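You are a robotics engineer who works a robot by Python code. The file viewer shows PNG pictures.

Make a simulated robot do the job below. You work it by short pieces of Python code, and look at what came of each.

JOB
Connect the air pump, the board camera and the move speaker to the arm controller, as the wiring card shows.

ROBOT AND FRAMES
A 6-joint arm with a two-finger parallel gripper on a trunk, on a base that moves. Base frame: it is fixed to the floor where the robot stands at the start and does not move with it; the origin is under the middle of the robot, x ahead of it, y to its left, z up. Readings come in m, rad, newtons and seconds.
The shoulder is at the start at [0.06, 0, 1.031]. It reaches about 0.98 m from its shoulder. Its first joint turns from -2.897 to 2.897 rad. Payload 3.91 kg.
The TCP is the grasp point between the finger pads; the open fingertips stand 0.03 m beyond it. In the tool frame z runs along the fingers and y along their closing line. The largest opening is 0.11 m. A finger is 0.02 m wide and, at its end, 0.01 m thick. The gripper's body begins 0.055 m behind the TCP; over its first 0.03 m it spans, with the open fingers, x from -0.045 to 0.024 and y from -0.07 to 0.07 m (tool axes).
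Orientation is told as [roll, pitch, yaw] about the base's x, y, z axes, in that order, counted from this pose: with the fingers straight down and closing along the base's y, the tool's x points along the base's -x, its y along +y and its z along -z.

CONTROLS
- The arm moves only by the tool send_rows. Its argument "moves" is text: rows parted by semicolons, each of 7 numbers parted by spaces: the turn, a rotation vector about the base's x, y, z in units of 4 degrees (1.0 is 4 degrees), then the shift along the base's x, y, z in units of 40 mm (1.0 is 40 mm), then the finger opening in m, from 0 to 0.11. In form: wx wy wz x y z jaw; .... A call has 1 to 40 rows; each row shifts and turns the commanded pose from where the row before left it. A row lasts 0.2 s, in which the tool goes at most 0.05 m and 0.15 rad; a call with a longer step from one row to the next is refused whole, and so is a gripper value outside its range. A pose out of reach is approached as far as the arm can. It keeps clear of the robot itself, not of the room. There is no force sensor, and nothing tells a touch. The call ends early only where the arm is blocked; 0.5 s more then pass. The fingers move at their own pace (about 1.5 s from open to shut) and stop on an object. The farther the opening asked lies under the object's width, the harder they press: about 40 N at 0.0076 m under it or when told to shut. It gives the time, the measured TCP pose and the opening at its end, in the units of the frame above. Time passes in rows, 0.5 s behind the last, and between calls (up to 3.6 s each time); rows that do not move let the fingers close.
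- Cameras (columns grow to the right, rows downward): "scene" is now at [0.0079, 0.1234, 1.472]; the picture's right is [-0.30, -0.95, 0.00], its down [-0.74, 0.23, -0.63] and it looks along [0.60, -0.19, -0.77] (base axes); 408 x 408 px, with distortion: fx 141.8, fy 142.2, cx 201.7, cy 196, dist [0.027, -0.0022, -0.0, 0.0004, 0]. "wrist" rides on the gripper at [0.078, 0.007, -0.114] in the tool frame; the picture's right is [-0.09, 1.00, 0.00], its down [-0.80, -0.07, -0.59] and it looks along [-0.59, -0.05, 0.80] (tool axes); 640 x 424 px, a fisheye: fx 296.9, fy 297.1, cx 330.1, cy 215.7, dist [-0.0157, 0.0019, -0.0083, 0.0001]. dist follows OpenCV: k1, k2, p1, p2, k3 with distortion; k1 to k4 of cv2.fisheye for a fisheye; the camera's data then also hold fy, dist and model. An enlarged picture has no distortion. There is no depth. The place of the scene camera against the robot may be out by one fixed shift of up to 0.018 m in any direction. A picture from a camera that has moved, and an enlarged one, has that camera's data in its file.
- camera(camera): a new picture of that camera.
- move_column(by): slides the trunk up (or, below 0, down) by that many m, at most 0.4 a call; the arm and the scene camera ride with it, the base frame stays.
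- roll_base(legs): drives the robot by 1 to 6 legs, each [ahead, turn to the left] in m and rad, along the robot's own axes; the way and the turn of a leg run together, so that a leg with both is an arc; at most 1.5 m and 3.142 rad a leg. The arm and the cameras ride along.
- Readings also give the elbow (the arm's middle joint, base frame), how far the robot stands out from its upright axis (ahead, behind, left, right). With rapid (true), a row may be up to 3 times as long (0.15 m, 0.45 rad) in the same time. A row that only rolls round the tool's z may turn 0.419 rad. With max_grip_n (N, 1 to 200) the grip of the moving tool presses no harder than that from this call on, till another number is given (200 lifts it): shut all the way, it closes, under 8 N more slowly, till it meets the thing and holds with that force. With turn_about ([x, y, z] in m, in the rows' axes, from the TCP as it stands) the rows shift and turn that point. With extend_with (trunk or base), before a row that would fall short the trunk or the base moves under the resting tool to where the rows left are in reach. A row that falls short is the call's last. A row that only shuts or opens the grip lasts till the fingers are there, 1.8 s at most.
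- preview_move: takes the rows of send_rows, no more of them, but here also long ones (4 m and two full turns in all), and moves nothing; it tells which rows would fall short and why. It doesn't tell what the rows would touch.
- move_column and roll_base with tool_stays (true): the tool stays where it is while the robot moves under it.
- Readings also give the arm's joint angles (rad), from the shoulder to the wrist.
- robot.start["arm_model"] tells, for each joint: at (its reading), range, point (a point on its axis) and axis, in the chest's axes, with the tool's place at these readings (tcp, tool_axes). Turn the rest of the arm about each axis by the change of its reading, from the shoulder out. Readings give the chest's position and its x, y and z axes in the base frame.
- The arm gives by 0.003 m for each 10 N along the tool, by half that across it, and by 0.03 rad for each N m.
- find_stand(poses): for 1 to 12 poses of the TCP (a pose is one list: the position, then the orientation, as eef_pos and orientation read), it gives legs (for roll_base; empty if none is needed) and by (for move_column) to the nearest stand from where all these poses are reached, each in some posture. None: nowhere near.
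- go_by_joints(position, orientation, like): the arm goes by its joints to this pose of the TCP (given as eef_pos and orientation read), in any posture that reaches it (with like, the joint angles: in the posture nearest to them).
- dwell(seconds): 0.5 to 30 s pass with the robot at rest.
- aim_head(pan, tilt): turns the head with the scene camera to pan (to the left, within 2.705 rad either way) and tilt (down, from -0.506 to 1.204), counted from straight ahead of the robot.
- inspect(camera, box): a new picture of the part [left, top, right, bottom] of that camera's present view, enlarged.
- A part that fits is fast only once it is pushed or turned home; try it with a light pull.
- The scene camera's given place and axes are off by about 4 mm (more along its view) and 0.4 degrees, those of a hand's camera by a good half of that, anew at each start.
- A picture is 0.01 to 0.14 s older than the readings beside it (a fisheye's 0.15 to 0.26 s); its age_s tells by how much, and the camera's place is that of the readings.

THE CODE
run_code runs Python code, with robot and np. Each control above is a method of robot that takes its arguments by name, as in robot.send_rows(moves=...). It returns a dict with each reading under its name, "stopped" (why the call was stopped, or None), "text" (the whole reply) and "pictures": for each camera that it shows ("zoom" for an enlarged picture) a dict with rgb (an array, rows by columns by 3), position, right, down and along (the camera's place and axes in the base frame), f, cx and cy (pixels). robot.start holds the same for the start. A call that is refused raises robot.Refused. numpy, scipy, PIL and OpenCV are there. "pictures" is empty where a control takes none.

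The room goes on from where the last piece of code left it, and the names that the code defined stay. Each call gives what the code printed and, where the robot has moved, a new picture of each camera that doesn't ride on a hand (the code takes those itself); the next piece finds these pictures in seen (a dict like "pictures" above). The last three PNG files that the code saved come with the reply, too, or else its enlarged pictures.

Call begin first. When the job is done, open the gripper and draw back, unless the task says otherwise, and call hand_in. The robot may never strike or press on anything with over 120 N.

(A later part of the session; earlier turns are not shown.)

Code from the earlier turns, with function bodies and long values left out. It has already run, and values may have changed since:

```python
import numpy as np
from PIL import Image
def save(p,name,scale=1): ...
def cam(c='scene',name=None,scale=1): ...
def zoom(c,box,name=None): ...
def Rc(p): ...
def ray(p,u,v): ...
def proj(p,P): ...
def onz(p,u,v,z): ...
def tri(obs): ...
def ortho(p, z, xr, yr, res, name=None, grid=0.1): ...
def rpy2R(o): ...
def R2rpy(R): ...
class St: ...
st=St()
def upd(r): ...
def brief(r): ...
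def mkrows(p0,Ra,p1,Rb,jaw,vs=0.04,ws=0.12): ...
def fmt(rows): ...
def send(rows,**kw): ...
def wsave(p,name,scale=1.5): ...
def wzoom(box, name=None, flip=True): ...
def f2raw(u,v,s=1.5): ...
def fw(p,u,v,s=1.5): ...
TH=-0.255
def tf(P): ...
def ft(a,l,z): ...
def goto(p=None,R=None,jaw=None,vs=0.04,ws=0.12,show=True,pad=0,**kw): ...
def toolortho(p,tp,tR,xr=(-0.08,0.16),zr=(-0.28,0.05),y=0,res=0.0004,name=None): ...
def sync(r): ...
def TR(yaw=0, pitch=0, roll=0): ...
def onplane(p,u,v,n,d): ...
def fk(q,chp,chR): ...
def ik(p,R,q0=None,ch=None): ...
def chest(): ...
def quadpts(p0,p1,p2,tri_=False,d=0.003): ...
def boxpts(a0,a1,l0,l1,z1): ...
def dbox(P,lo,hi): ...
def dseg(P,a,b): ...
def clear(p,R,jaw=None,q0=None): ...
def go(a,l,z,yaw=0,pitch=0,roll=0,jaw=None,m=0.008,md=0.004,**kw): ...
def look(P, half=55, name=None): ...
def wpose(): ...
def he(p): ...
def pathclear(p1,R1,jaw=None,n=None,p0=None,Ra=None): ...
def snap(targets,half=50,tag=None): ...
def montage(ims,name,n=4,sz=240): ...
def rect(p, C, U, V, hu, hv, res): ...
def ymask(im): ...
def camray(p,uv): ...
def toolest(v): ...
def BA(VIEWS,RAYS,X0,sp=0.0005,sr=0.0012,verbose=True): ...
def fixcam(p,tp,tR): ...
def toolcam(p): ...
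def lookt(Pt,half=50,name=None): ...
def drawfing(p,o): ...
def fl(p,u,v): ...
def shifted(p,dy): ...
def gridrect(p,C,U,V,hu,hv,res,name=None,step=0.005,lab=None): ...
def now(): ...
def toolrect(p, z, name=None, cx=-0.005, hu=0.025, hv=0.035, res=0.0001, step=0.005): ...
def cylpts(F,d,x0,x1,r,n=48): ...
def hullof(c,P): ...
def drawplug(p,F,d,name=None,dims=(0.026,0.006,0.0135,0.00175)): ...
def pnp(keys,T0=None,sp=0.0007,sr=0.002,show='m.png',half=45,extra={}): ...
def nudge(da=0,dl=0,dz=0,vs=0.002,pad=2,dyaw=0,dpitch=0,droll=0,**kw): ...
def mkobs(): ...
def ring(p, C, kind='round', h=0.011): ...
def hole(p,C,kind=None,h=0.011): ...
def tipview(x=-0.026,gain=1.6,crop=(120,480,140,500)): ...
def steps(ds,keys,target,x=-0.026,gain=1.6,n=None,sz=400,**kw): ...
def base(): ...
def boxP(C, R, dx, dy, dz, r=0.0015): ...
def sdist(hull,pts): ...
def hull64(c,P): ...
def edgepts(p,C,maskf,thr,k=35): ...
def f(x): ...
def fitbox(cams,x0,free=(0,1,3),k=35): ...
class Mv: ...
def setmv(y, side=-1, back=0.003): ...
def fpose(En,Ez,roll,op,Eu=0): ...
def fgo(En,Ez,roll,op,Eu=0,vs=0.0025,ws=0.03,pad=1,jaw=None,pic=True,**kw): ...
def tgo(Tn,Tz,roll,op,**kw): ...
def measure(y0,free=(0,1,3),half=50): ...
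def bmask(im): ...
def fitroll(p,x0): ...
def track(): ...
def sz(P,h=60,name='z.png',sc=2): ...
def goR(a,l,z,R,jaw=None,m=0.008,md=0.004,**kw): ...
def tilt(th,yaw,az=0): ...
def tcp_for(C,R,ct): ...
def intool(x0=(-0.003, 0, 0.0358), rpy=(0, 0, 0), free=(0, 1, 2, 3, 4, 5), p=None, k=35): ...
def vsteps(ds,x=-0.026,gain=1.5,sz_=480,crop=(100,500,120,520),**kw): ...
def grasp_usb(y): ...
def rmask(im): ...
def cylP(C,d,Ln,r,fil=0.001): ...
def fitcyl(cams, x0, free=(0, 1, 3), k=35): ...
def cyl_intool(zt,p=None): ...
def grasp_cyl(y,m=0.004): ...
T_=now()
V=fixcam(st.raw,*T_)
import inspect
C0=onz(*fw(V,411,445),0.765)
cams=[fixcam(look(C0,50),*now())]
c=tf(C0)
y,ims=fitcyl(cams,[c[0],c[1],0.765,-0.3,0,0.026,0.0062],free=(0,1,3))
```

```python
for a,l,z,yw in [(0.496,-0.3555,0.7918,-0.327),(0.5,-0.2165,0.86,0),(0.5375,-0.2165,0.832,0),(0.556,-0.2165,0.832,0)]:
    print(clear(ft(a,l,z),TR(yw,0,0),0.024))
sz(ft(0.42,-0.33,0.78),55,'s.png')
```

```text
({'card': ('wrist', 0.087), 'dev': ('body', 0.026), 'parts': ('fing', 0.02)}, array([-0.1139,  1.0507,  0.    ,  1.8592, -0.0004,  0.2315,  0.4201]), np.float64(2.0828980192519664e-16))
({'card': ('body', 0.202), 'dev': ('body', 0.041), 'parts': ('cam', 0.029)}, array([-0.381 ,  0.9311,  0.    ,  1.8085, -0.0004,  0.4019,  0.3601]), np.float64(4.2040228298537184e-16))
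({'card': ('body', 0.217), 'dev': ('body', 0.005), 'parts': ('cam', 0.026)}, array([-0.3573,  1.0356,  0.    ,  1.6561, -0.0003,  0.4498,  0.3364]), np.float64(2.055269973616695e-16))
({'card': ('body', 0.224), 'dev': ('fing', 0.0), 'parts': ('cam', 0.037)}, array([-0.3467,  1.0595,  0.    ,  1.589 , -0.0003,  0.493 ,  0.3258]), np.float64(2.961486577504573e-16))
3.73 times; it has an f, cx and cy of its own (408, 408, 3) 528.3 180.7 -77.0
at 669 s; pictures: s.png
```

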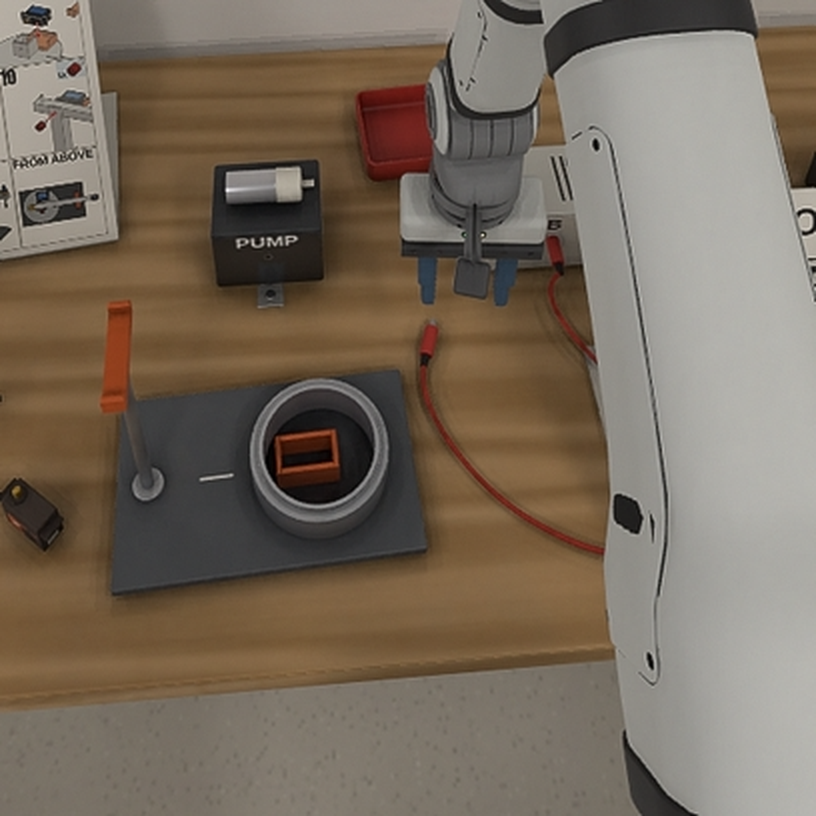

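```python
zt=grasp_cyl(y); print(zt); cam('wrist'); wsave(st.raw,'w.png')
```

```text
t 669.9 at [ 0.4966 -0.3576  0.8417] rpy [-0.003  0.    -0.326] open 0.03 {'card': ('body', 0.048), 'dev': ('body', 0.031), 'parts': ('fing', 0.05)}
t 671.1 at [ 0.4969 -0.3569  0.8117] rpy [-0.002  0.    -0.325] open 0.03 {'card': ('body', 0.074), 'dev': ('body', 0.027), 'parts': ('fing', 0.024)}
[ 0.0013  0.0002 -0.0019]
   cyl in tool [-4.2428  1.481  -0.0013] res 0.69
t 672.6 at [ 0.4982 -0.3554  0.7921] rpy [-0.002  0.    -0.325] open 0.03 {'card': ('body', 0.081), 'dev': ('body', 0.025), 'parts': ('fing', 0.022)}
[ 0.4991 -0.3556  0.7919]
   cyl in tool [-2.9483 -0.1609 -0.0008] res 0.72
0.026883164207721078
at 673 s; pictures: scene, m.png, w.png
```

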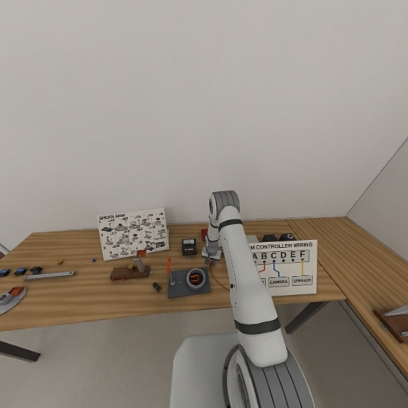

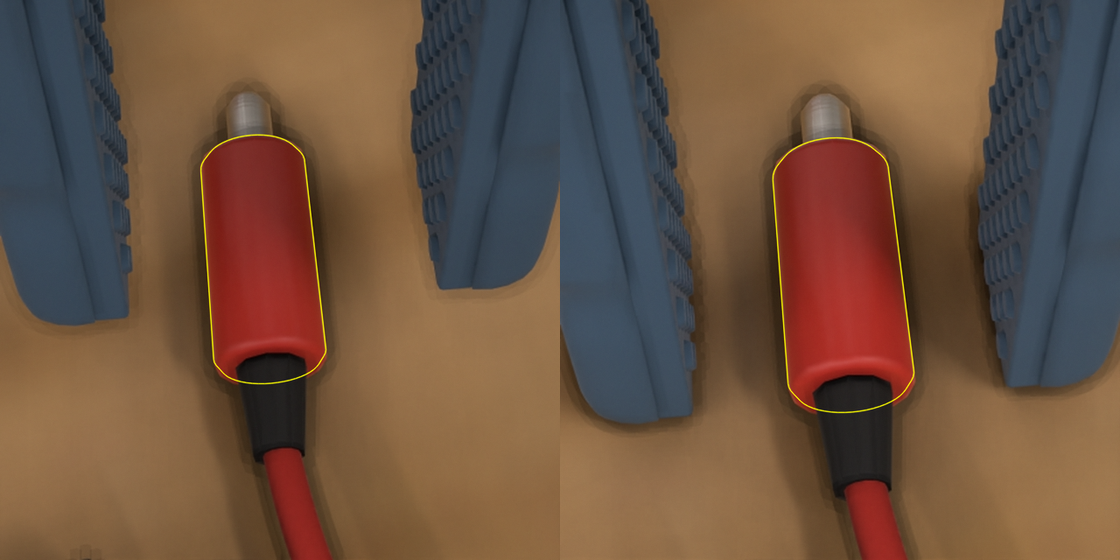

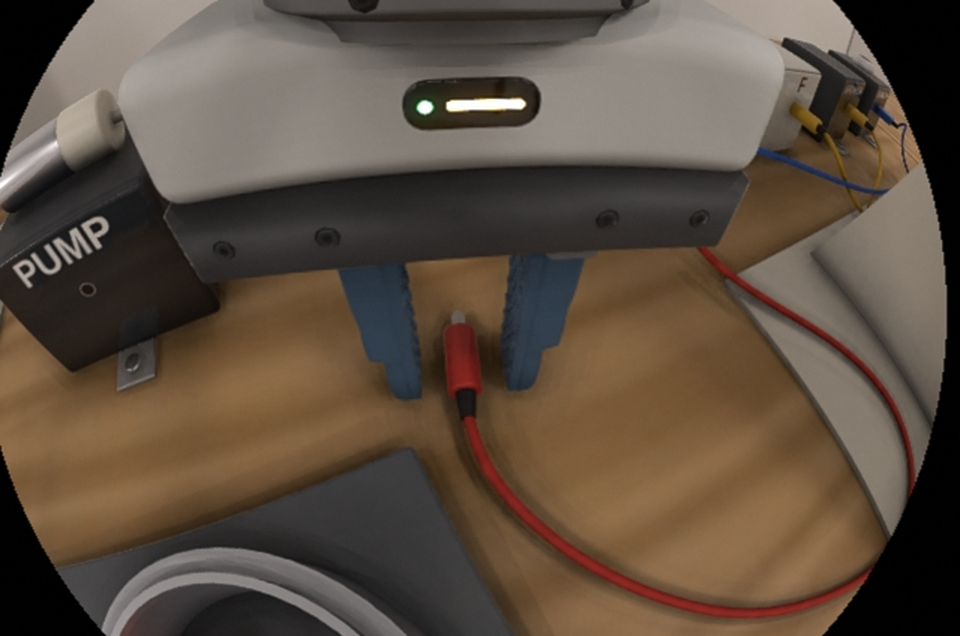

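```python
r=goto(jaw=0.0,max_grip_n=50); r=goto(pad=3)
c=tf(st.cp)
go(c[0],c[1],0.85,y[3],vs=0.012,pad=2)
v,im=cyl_intool(0.0268); Image.fromarray(im).save('m.png')
T_=now(); V1=fixcam(st.raw,*T_); wsave(st.raw,'w.png')
```

```text
t 673.5 pos [0.392, -0.4694, 0.7925] rpy [-0.002, 0.0, -0.58] open 0.0109 q [-0.113, 1.051, 0.0, 1.85, -0.007, 0.241, 0.424] stopped None
t 674.4 pos [0.392, -0.4694, 0.7924] rpy [-0.002, 0.0, -0.58] open 0.0109 q [-0.113, 1.052, 0.0, 1.85, -0.007, 0.241, 0.424] stopped None
t 675.9 at [ 0.4977 -0.3561  0.8489] rpy [-0.002  0.001 -0.325] open 0.0109 {'card': ('body', 0.075), 'dev': ('body', 0.025), 'parts': ('fing', 0.021)}
   cyl in tool [-2.7719 -0.2235  0.0001] res 1.39
at 676 s; pictures: scene, m.png, w.png
```

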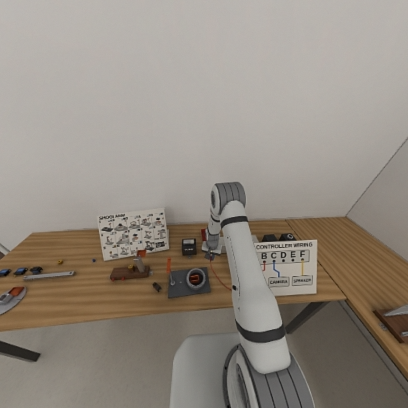

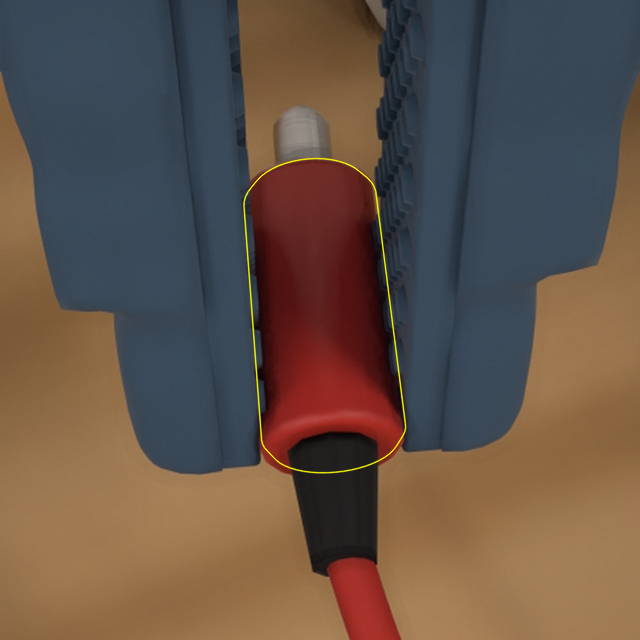

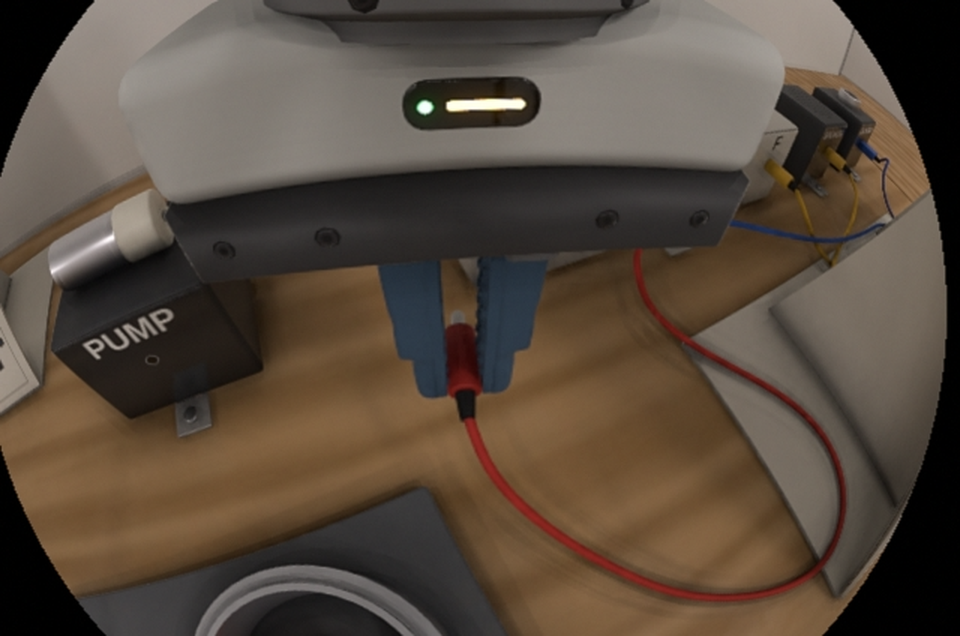

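```python
go(0.515,-0.33,0.845,0.45,vs=0.012,pad=1)
go(0.52,-0.27,0.84,0.45,vs=0.012,pad=3)
T_=now(); V2=fixcam(st.raw,*T_); wsave(st.raw,'w.png')
sz(ft(0.45,-0.30,0.78),50,'s.png')
```

```text
t 677.7 at [ 0.5158 -0.3292  0.842 ] rpy [-0.004  0.005  0.457] open 0.0109 {'card': ('body', 0.075), 'dev': ('body', 0.03), 'parts': ('fing', 0.052)}
t 679.6 at [ 0.5212 -0.2697  0.8369] rpy [0.002 0.002 0.454] open 0.0109 {'card': ('cam', 0.1), 'dev': ('body', 0.015), 'parts': ('fing', 0.052)}
4.10 times; it has an f, cx and cy of its own (408, 408, 3) 580.8 198.6 -89.5
at 680 s; pictures: scene, w.png, s.png
```

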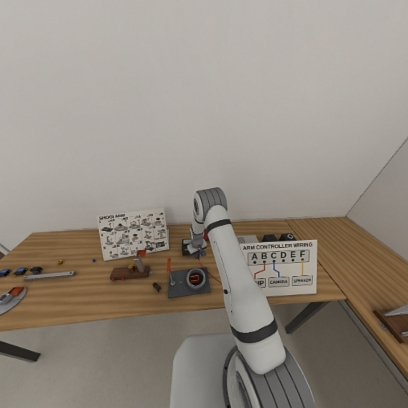

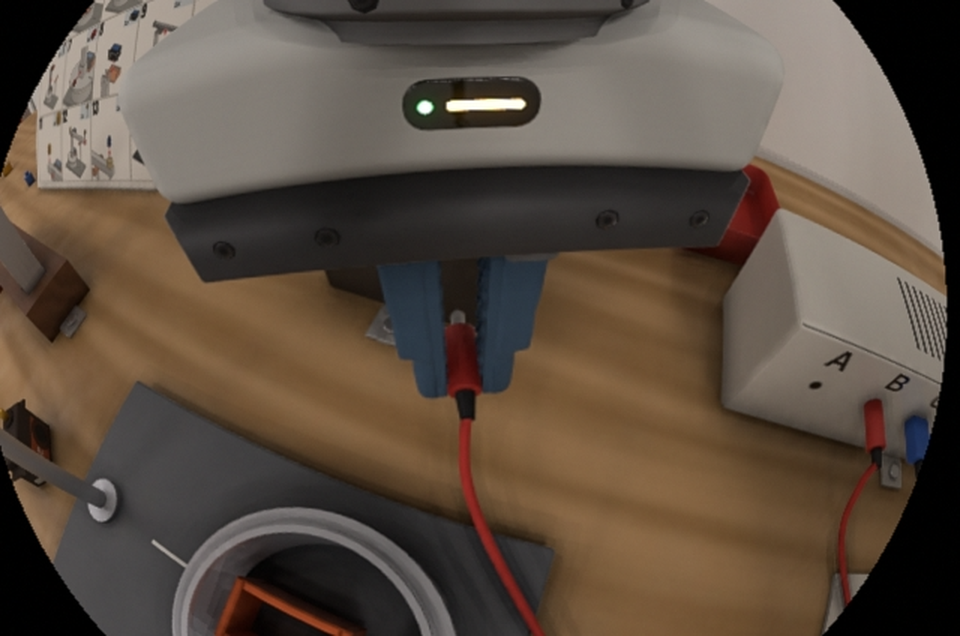

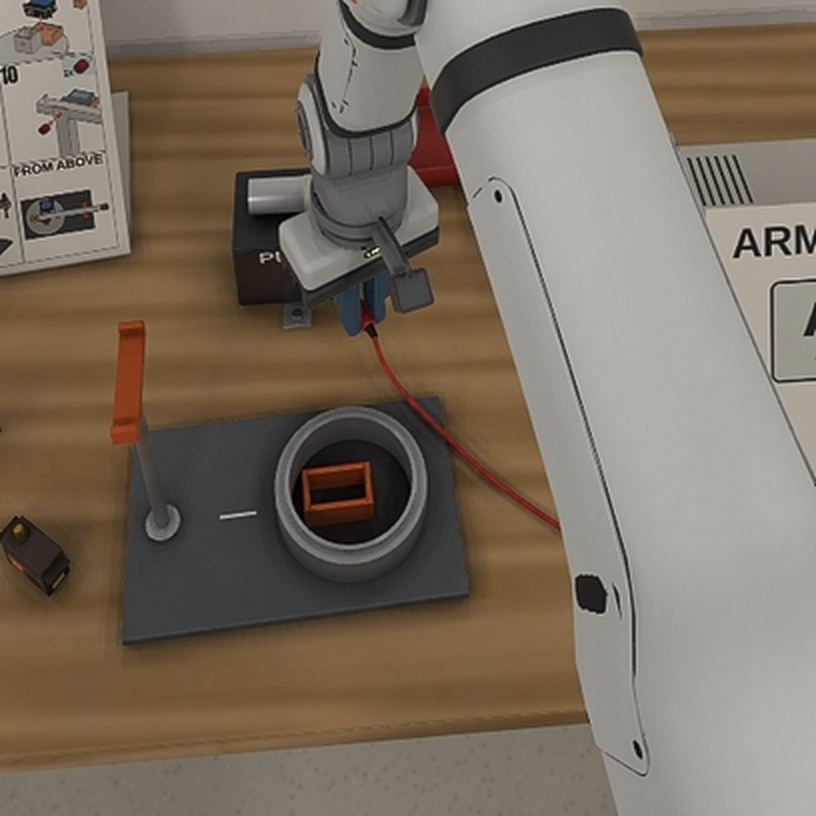

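```python
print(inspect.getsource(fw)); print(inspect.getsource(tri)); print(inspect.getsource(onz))
def ona(o,d,a):
    t=(a-tf(o)[0])/tf(d)[0]; return tf(o+t*d)
for px in [(54,352),(210,281),(152,360),(131,417),(262,371)]:
    print(px,ona(*fw(V1,*px),0.5675))
# motor silhouette rays (upper and lower outline) in V and V1, as lines in the a-z plane
for nm,W,pxs in [('V',V,[(105,206),(110,251)]),('V1',V1,[(85,226),(95,274)])]:
    for px in pxs:
        o,d=fw(W,*px); print(nm,px,[ona(o,d,a).round(3) for a in (0.59,0.60,0.61,0.62)])
```

```text
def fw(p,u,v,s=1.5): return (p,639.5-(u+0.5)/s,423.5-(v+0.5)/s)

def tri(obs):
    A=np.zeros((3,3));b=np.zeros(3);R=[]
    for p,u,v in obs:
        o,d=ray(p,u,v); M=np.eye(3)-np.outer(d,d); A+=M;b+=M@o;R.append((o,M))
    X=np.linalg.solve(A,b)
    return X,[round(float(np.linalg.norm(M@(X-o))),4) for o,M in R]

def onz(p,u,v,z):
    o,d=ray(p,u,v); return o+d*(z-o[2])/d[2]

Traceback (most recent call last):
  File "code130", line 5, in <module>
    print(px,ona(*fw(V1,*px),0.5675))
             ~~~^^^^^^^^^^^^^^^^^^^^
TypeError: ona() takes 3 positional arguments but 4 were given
at 680 s; pictures: none, as the robot has not moved
```

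```python
def ona_(p,u,v,a):
    o,d=ray(p,u,v); t=(a-tf(o)[0])/tf(d)[0]; return tf(o+t*d)
for px in [(54,352),(210,281),(152,360),(131,417),(262,371)]:
    print(px,ona_(*fw(V1,*px),0.5675))
for nm,W,pxs in [('V',V,[(105,206),(110,251)]),('V1',V1,[(85,226),(95,274)])]:
    for px in pxs:
        print(nm,px,[ona_(*fw(W,*px),a).round(3) for a in (0.59,0.60,0.61,0.62)])
```

```text
(54, 352) [ 0.5675 -0.1717  0.8375]
(210, 281) [ 0.5675 -0.2696  0.8385]
(152, 360) [ 0.5675 -0.2172  0.8046]
(131, 417) [ 0.5675 -0.1727  0.7649]
(262, 371) [ 0.5675 -0.2657  0.7634]
V (105, 206) [array([ 0.59 , -0.221,  0.88 ]), array([ 0.6  , -0.213,  0.874]), array([ 0.61 , -0.204,  0.868]), array([ 0.62 , -0.195,  0.862])]
V (110, 251) [array([ 0.59 , -0.206,  0.851]), array([ 0.6  , -0.197,  0.843]), array([ 0.61 , -0.187,  0.836]), array([ 0.62 , -0.177,  0.828])]
V1 (85, 226) [array([ 0.59 , -0.22 ,  0.878]), array([ 0.6  , -0.214,  0.872]), array([ 0.61 , -0.208,  0.867]), array([ 0.62 , -0.202,  0.862])]
V1 (95, 274) [array([ 0.59 , -0.209,  0.852]), array([ 0.6  , -0.202,  0.845]), array([ 0.61 , -0.195,  0.838]), array([ 0.62 , -0.188,  0.831])]
at 680 s; pictures: none, as the robot has not moved
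```

```python
go(0.528,-0.217,0.836,0.35,vs=0.01,pad=1,md=0.001)
go(0.533,-0.217,0.833,0.004,vs=0.006,pad=3,md=0.001)
T_=now(); print(tf(T_[0]), R2rpy(T_[1])-[0,0,TH]); wsave(st.raw,'w.png')
Z=lookt([-0.03,0,0.022],40); Image.fromarray(np.clip(Z['rgb'][::-1,::-1]*1.8,0,255).astype(np.uint8)).save('m.png')
sz(ft(0.45,-0.30,0.78),50,'s.png')
```

```text
t 681.2 at [ 0.5289 -0.2159  0.8333] rpy [0.    0.006 0.355] open 0.0109 {'card': ('cam', 0.16), 'dev': ('body', 0.006), 'parts': ('body', 0.045)}
t 682.5 at [ 0.5331 -0.217   0.8311] rpy [-0.003 -0.002  0.007] open 0.0109 {'card': ('body', 0.215), 'dev': ('body', 0.005), 'parts': ('cam', 0.025)}
[ 0.5333 -0.2169  0.832 ] [-0.0019 -0.0025  0.0086]
4.10 times; it has an f, cx and cy of its own (408, 408, 3) 580.8 198.6 -89.5
at 683 s; pictures: scene, w.png, m.png, s.png
```

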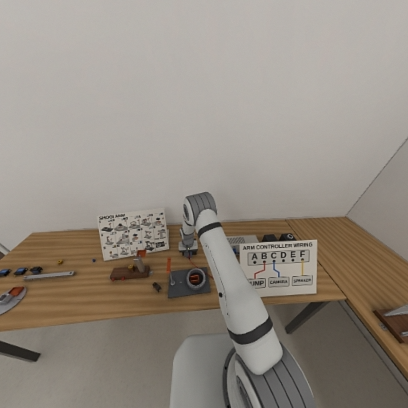

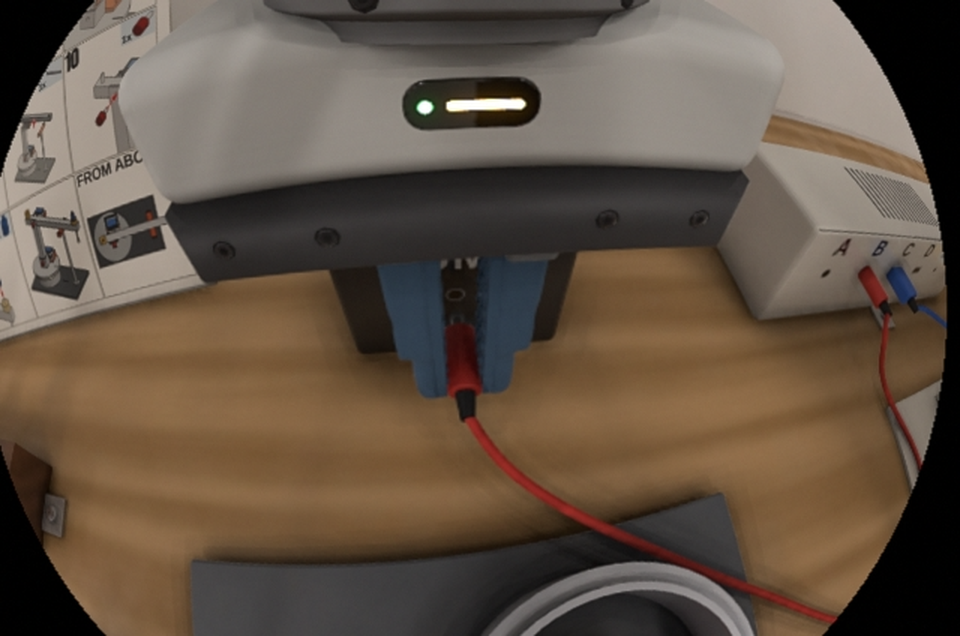

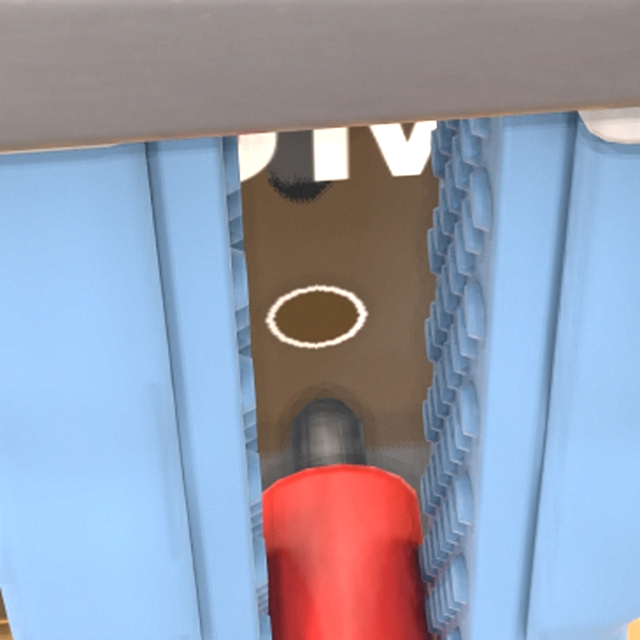

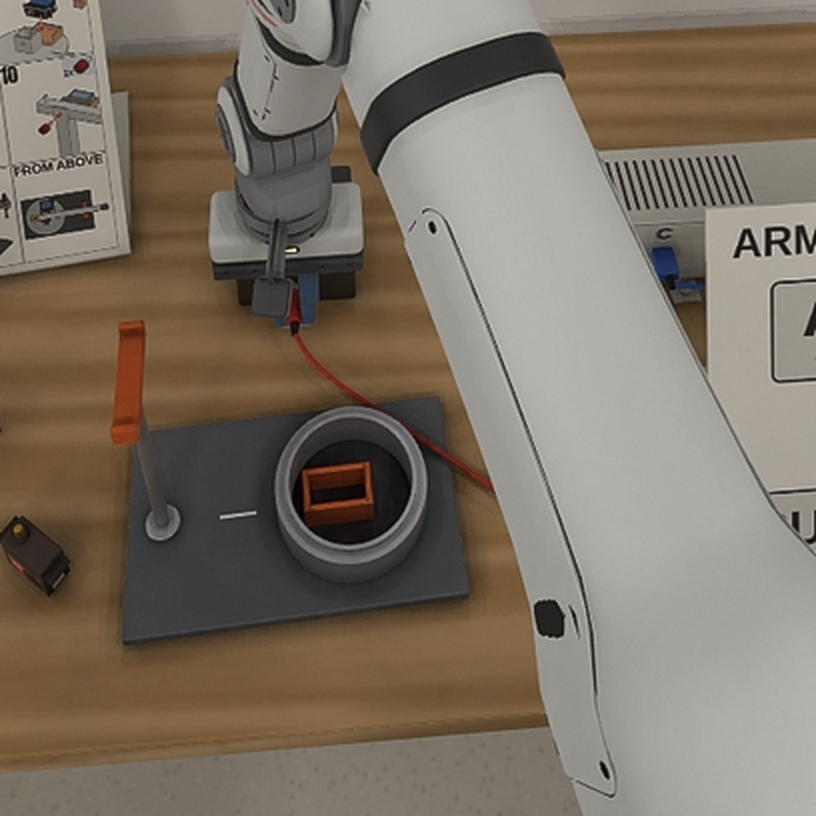

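```python
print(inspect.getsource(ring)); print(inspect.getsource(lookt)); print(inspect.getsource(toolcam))
c=fixcam(Z,*T_)
f1=lambda u,v:(c,639-u,639-v)
print('ring centre on face',ona_(*f1(317,316),0.5675))
print('ring L/R',ona_(*f1(268,319),0.5675),ona_(*f1(366,313),0.5675))
tipT=np.array([-0.0255,-0.0002,0.0268]); tip=T_[0]+T_[1]@tipT; print('tip',tf(tip), 639-np.array(proj(c,tip)))
t=tf(tip); mir=ft(2*0.5675-t[0],t[1],t[2]); print('mirror',639-np.array(proj(c,mir)), 'face pt',639-np.array(proj(c,ft(0.5675,t[1],t[2]))))
print(Z['f'])
```

```text
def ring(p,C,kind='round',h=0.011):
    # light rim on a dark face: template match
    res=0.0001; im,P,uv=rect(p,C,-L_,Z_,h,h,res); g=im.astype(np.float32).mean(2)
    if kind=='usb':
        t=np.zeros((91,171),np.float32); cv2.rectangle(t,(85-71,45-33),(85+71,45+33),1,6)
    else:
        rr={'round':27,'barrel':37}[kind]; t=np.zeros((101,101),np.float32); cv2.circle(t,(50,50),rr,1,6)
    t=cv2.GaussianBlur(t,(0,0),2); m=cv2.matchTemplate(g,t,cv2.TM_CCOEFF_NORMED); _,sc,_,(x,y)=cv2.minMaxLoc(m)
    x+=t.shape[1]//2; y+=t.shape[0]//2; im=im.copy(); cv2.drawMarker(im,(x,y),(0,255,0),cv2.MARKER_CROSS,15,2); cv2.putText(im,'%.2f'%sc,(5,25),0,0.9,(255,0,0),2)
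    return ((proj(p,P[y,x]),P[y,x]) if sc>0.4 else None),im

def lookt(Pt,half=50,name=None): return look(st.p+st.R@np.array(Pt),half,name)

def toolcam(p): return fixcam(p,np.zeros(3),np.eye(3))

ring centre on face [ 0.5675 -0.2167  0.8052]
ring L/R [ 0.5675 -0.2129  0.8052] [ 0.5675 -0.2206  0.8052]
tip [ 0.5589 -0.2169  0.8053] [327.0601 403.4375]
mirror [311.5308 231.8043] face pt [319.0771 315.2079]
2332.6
at 683 s; pictures: none, as the robot has not moved
```

```python
vsteps([(0,0,0),(3,0,-0.5)],x=-0.028,gain=2.0,sz_=640,crop=(0,640,0,640))
print(st.Z['f'])
```

```text
t 683.2 cmd [ 0.533 -0.217  0.833] read-cmd [-0.0087 -0.0749 -1.8   ] rpy [-0.003 -0.002  0.009] open 0.0109
      act-cmd [ 0.2443  0.0935 -0.9099] rpy [-0.0019 -0.0025  0.0095]
t 684.1 cmd [ 0.536  -0.217   0.8325] read-cmd [-0.6904  0.9428 -2.6   ] rpy [-0.003 -0.001  0.009] open 0.0109
      act-cmd [-0.1685  0.1275 -2.1008] rpy [-0.0021 -0.0009  0.009 ]
2387.5
at 684 s; pictures: scene, m.png
```

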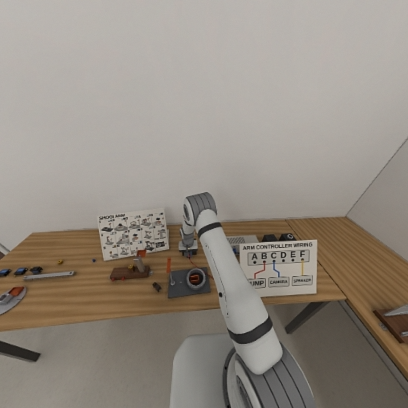

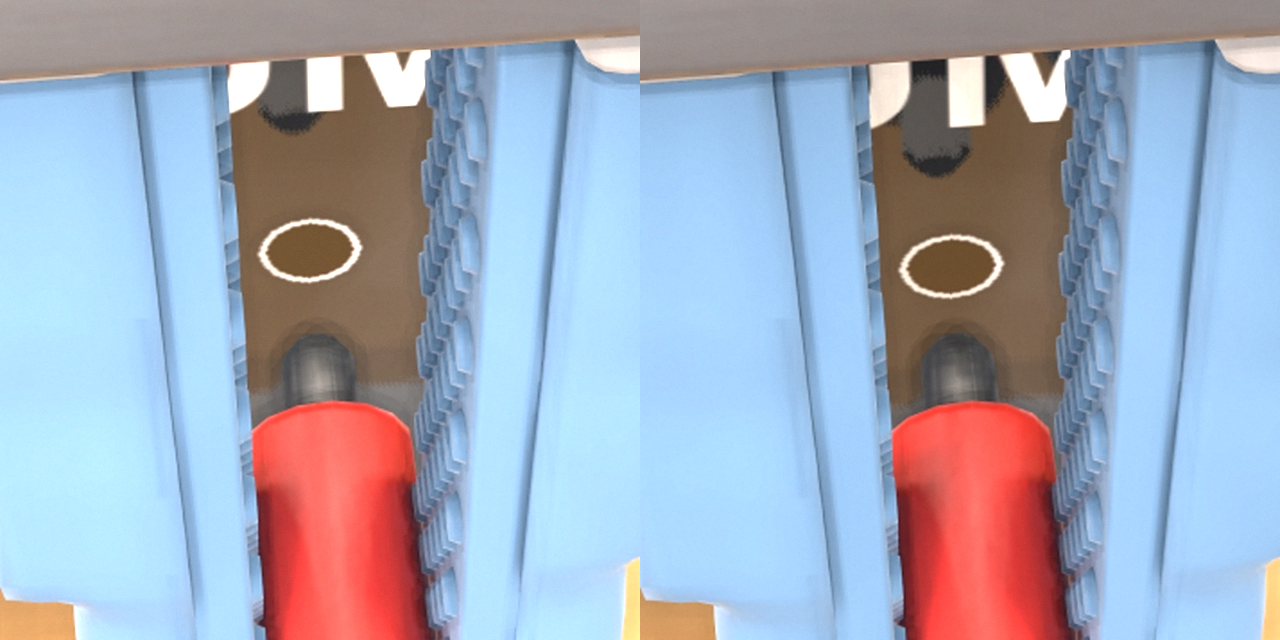

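```python
vsteps([(2.5,-0.3,-1.2),(2.5,0,0)],x=-0.028,gain=2.0,sz_=640,crop=(120,440,150,470))
```

```text
t 685.0 cmd [ 0.5385 -0.2173  0.8313] read-cmd [ 0.2886  0.1862 -0.7   ] rpy [-0.003 -0.002  0.009] open 0.0109
      act-cmd [ 0.4823  0.4363 -0.8884] rpy [-0.0026 -0.0021  0.0088]
t 686.0 cmd [ 0.541  -0.2173  0.8313] read-cmd [-0.1499  0.2069 -0.7   ] rpy [-0.003 -0.002  0.009] open 0.0109
      act-cmd [ 0.8442  0.2265 -0.7536] rpy [-0.0022 -0.0029  0.0086]
at 686 s; pictures: scene, m.png
```

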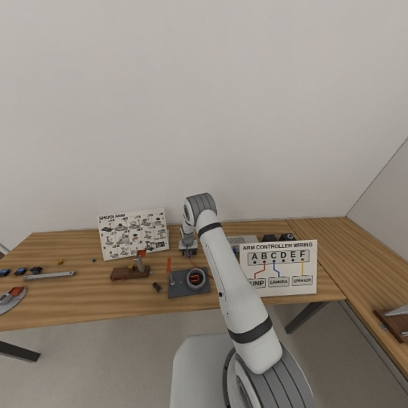

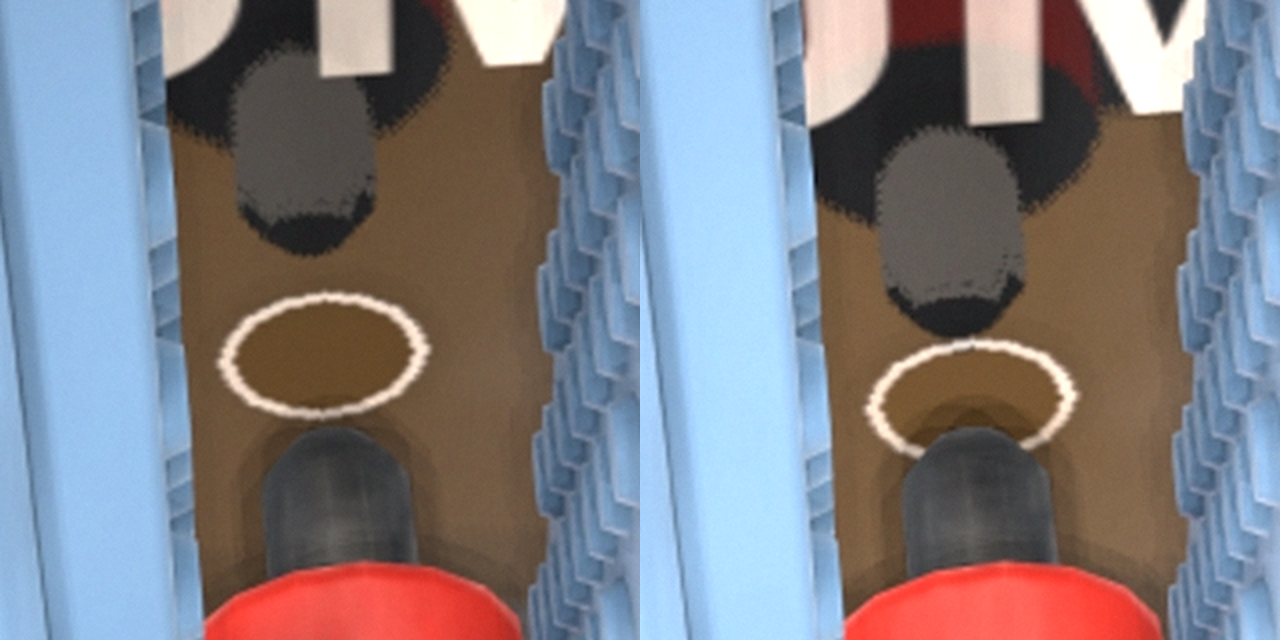

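```python
vsteps([(0,-0.3,-1.2),(1,0,0)],x=-0.028,gain=2.0,sz_=640,crop=(120,440,150,470))
```

```text
t 686.6 cmd [ 0.541  -0.2176  0.8301] read-cmd [ 0.3674 -0.2884 -1.5   ] rpy [-0.003 -0.002  0.009] open 0.0109
      act-cmd [ 0.0675 -0.386  -1.1619] rpy [-0.0024 -0.0024  0.0093]
t 687.5 cmd [ 0.542  -0.2176  0.8301] read-cmd [ 1.0041  0.965  -1.5   ] rpy [-0.003 -0.002  0.009] open 0.0109
      act-cmd [-0.0494  0.1021 -0.8569] rpy [-0.0024 -0.0024  0.0094]
at 688 s; pictures: scene, m.png
```

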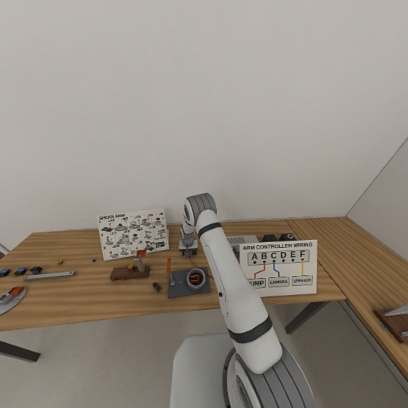

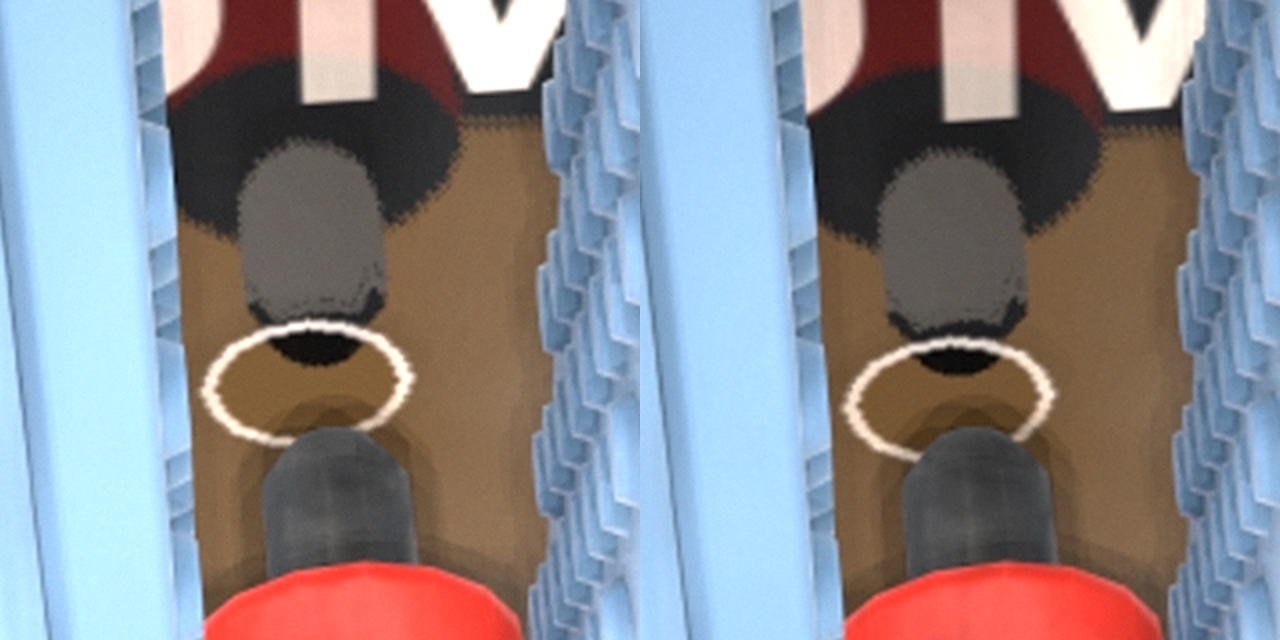

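```python
vsteps([(0,0.5,0),(1.5,0,0)],x=-0.028,gain=2.0,sz_=640,crop=(120,440,150,470))
```

```text
t 688.2 cmd [ 0.542  -0.2171  0.8301] read-cmd [ 1.0041  0.465  -1.8   ] rpy [-0.003 -0.002  0.009] open 0.0109
      act-cmd [-0.0186 -0.3903 -0.9976] rpy [-0.0024 -0.0024  0.0094]
t 689.1 cmd [ 0.5435 -0.2171  0.8301] read-cmd [ 1.2964  0.7255 -1.8   ] rpy [-0.003 -0.002  0.009] open 0.0109
      act-cmd [ 1.0872 -0.1691 -1.142 ] rpy [-0.002  -0.0026  0.0095]
at 689 s; pictures: scene, m.png
```

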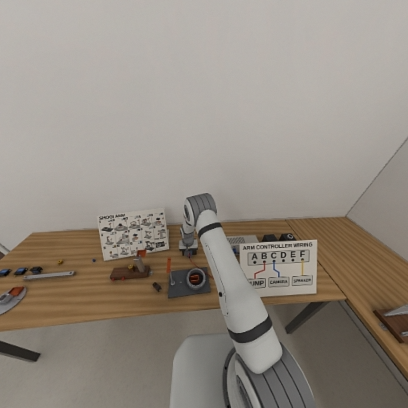

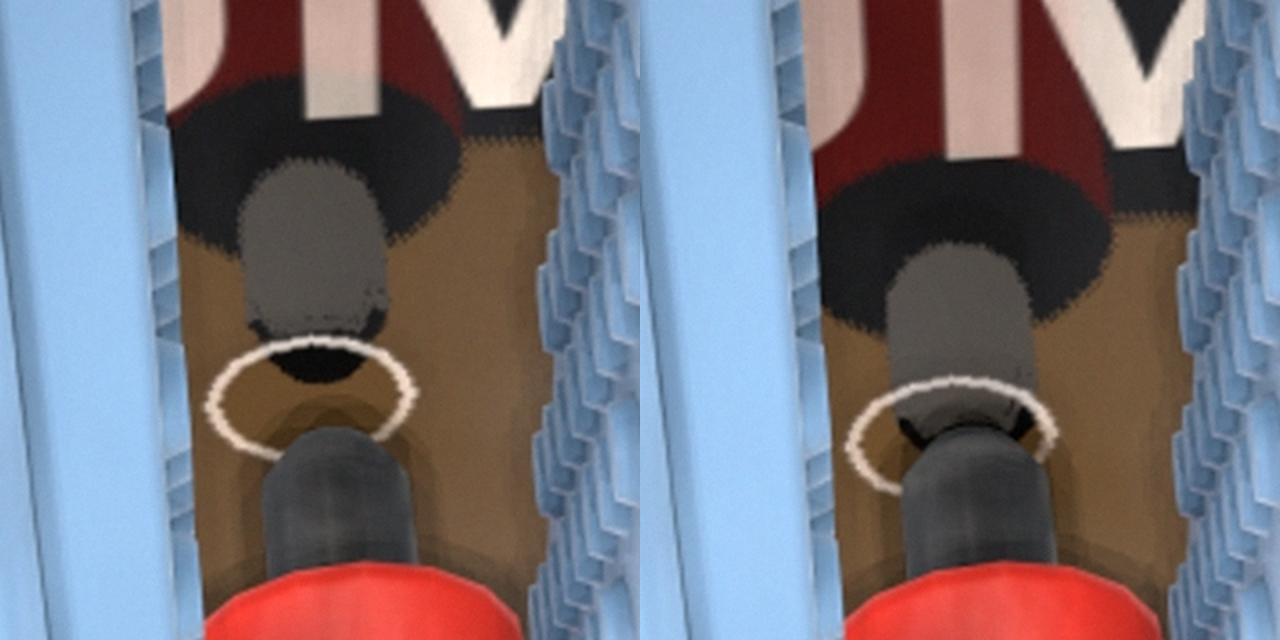

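```python
vsteps([(0,0.5,0),(1,0,0)],x=-0.028,gain=2.0,sz_=640,crop=(120,440,150,470))
```

```text
t 689.9 cmd [ 0.5435 -0.2166  0.8301] read-cmd [ 0.2443 -1.2888 -1.3   ] rpy [-0.003 -0.001  0.007] open 0.0109
      act-cmd [ 0.7873 -0.779  -0.8281] rpy [-0.0028 -0.0013  0.0081]
t 690.6 cmd [ 0.5445 -0.2166  0.8301] read-cmd [ 1.0957  0.3306 -0.2   ] rpy [-0.002  0.     0.008] open 0.0109
      act-cmd [ 1.0368 -0.2215 -0.1211] rpy [-0.0017  0.0001  0.0086]
at 691 s; pictures: scene, m.png
```

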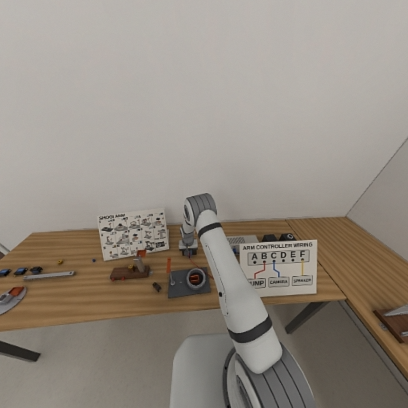

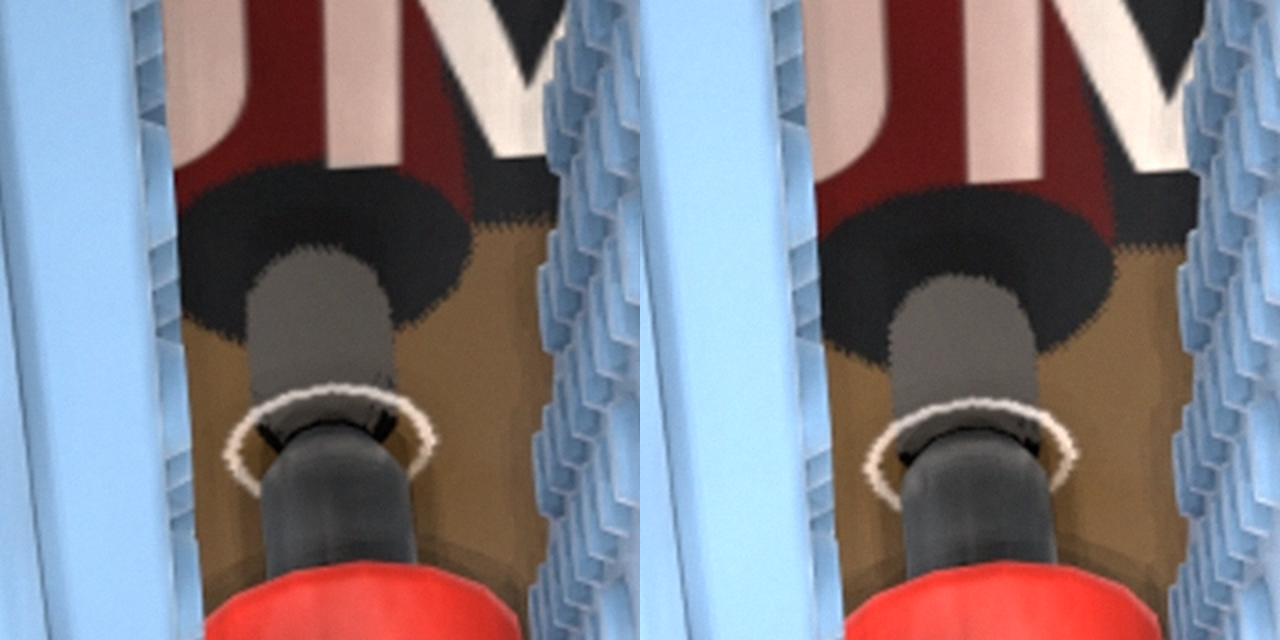

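```python
vsteps([(2.5,0,0),(2.5,0,0),(2.5,0,0)],x=-0.024,gain=2.0,sz_=480,crop=(100,500,120,520))
```

```text
t 691.5 cmd [ 0.547  -0.2166  0.8301] read-cmd [-1.4378  1.2519 -2.3   ] rpy [-0.004  0.     0.006] open 0.0109
      act-cmd [-0.6247  0.1707 -0.8446] rpy [-0.0036  0.0002  0.0058]
t 692.4 cmd [ 0.5495 -0.2166  0.8301] read-cmd [-1.6241  0.3049 -0.7   ] rpy [-0.004  0.002  0.006] open 0.0109
      act-cmd [-1.4628 -0.2732 -0.448 ] rpy [-0.0038  0.0025  0.0071]
t 693.3 cmd [ 0.552  -0.2166  0.8301] read-cmd [-3.127   0.0481 -0.3   ] rpy [-0.004  0.005  0.008] open 0.0109
      act-cmd [-2.5223 -0.3458 -0.6838] rpy [-0.0039  0.0052  0.008 ]
at 693 s; pictures: scene, m.png
```

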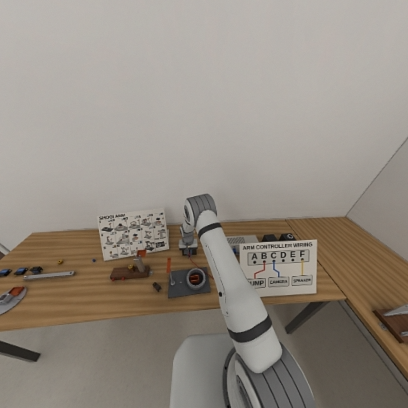

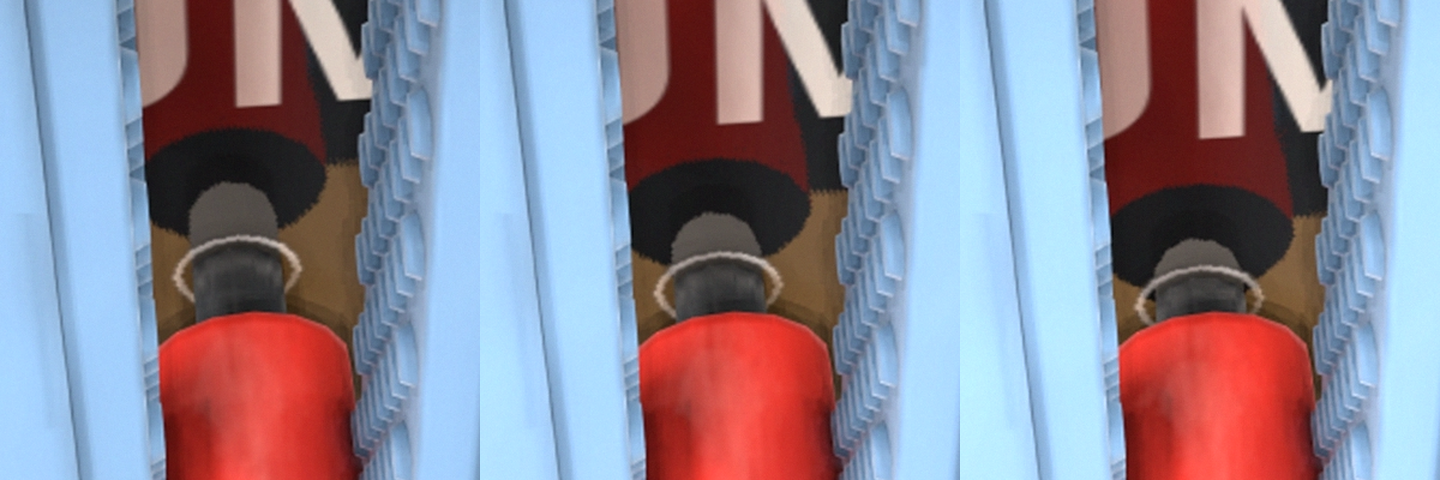

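```python
vsteps([(2.5,0,0),(2.5,0,0),(2,0,0)],x=-0.024,gain=2.0,sz_=480,crop=(100,500,120,520))
```

```text
t 694.2 cmd [ 0.5545 -0.2166  0.8301] read-cmd [-4.0118 -1.391  -0.4   ] rpy [-0.004  0.008  0.007] open 0.0109
      act-cmd [-4.0078 -1.0677 -0.4184] rpy [-0.0037  0.0075  0.0084]
t 695.1 cmd [ 0.557  -0.2166  0.8301] read-cmd [-3.3396 -0.8741 -0.8   ] rpy [-0.004  0.006  0.007] open 0.0109
      act-cmd [-3.78   -0.8    -1.1639] rpy [-0.0037  0.0059  0.0077]
t 695.8 cmd [ 0.559  -0.2166  0.8301] read-cmd [-5.2763  0.0725 -0.5   ] rpy [-0.005  0.012  0.005] open 0.0109
      act-cmd [-5.0936 -0.4067 -1.0277] rpy [-0.0052  0.0106  0.0054]
at 696 s; pictures: scene, m.png
```

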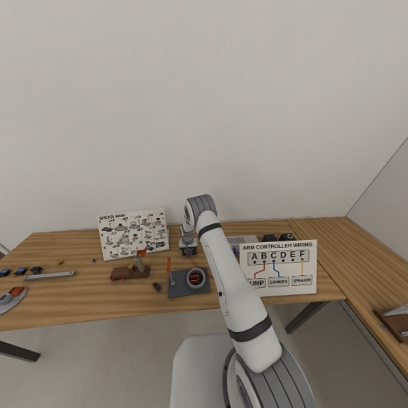

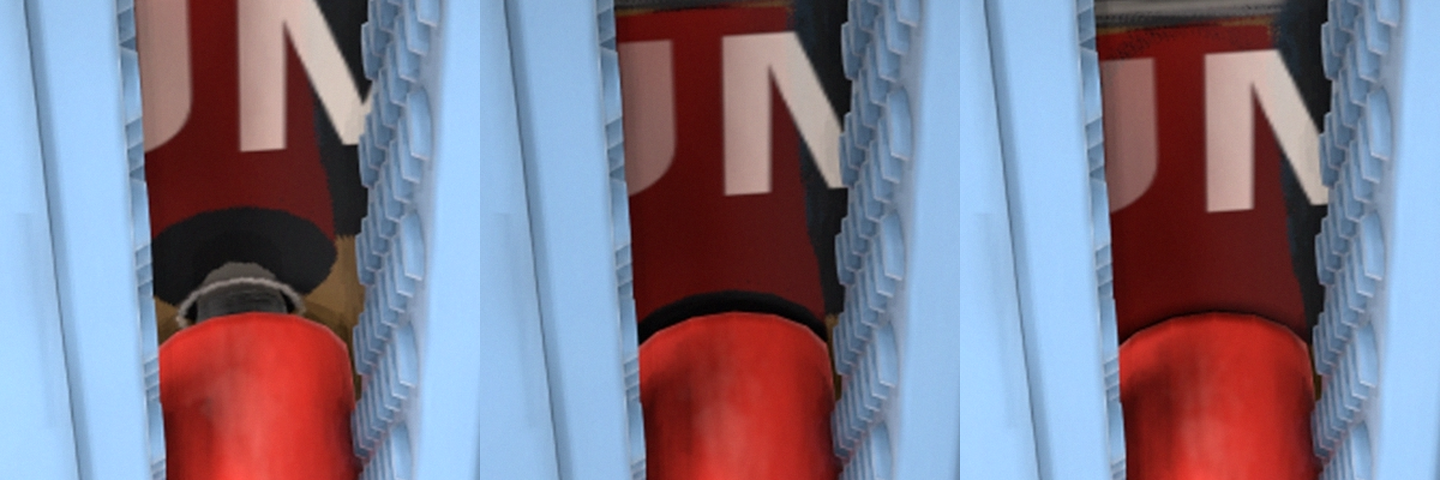

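```python
vsteps([(1.5,0,0),(-6.5,0,-0.3),(-2.5,0,0),(3,0,0)],x=-0.024,gain=2.0,sz_=400,crop=(170,470,170,470))
```

```text
t 696.5 cmd [ 0.5605 -0.2166  0.8301] read-cmd [-6.6543  0.0009 -0.4   ] rpy [-0.003  0.014  0.008] open 0.0109
      act-cmd [-6.305  -0.7407 -0.4371] rpy [-0.0038  0.015   0.0085]
t 697.8 cmd [ 0.554  -0.2166  0.8298] read-cmd [-0.5666 -0.0032 -0.4   ] rpy [-0.004  0.     0.005] open 0.0109
      act-cmd [-0.348  -0.2381  0.0597] rpy [-0.0038 -0.0002  0.0062]
t 698.7 cmd [ 0.5515 -0.2166  0.8298] read-cmd [ 1.7398 -0.0537 -0.5   ] rpy [-0.001 -0.005  0.007] open 0.0109
      act-cmd [ 1.7582 -0.2624 -0.1485] rpy [-0.002  -0.005   0.0066]
t 699.6 cmd [ 0.5545 -0.2166  0.8298] read-cmd [-1.1886  0.0683 -0.4   ] rpy [-0.004  0.     0.007] open 0.0109
      act-cmd [-0.7408 -0.8124 -0.5405] rpy [-0.0036  0.0006  0.007 ]
at 700 s; pictures: scene, m.png
```

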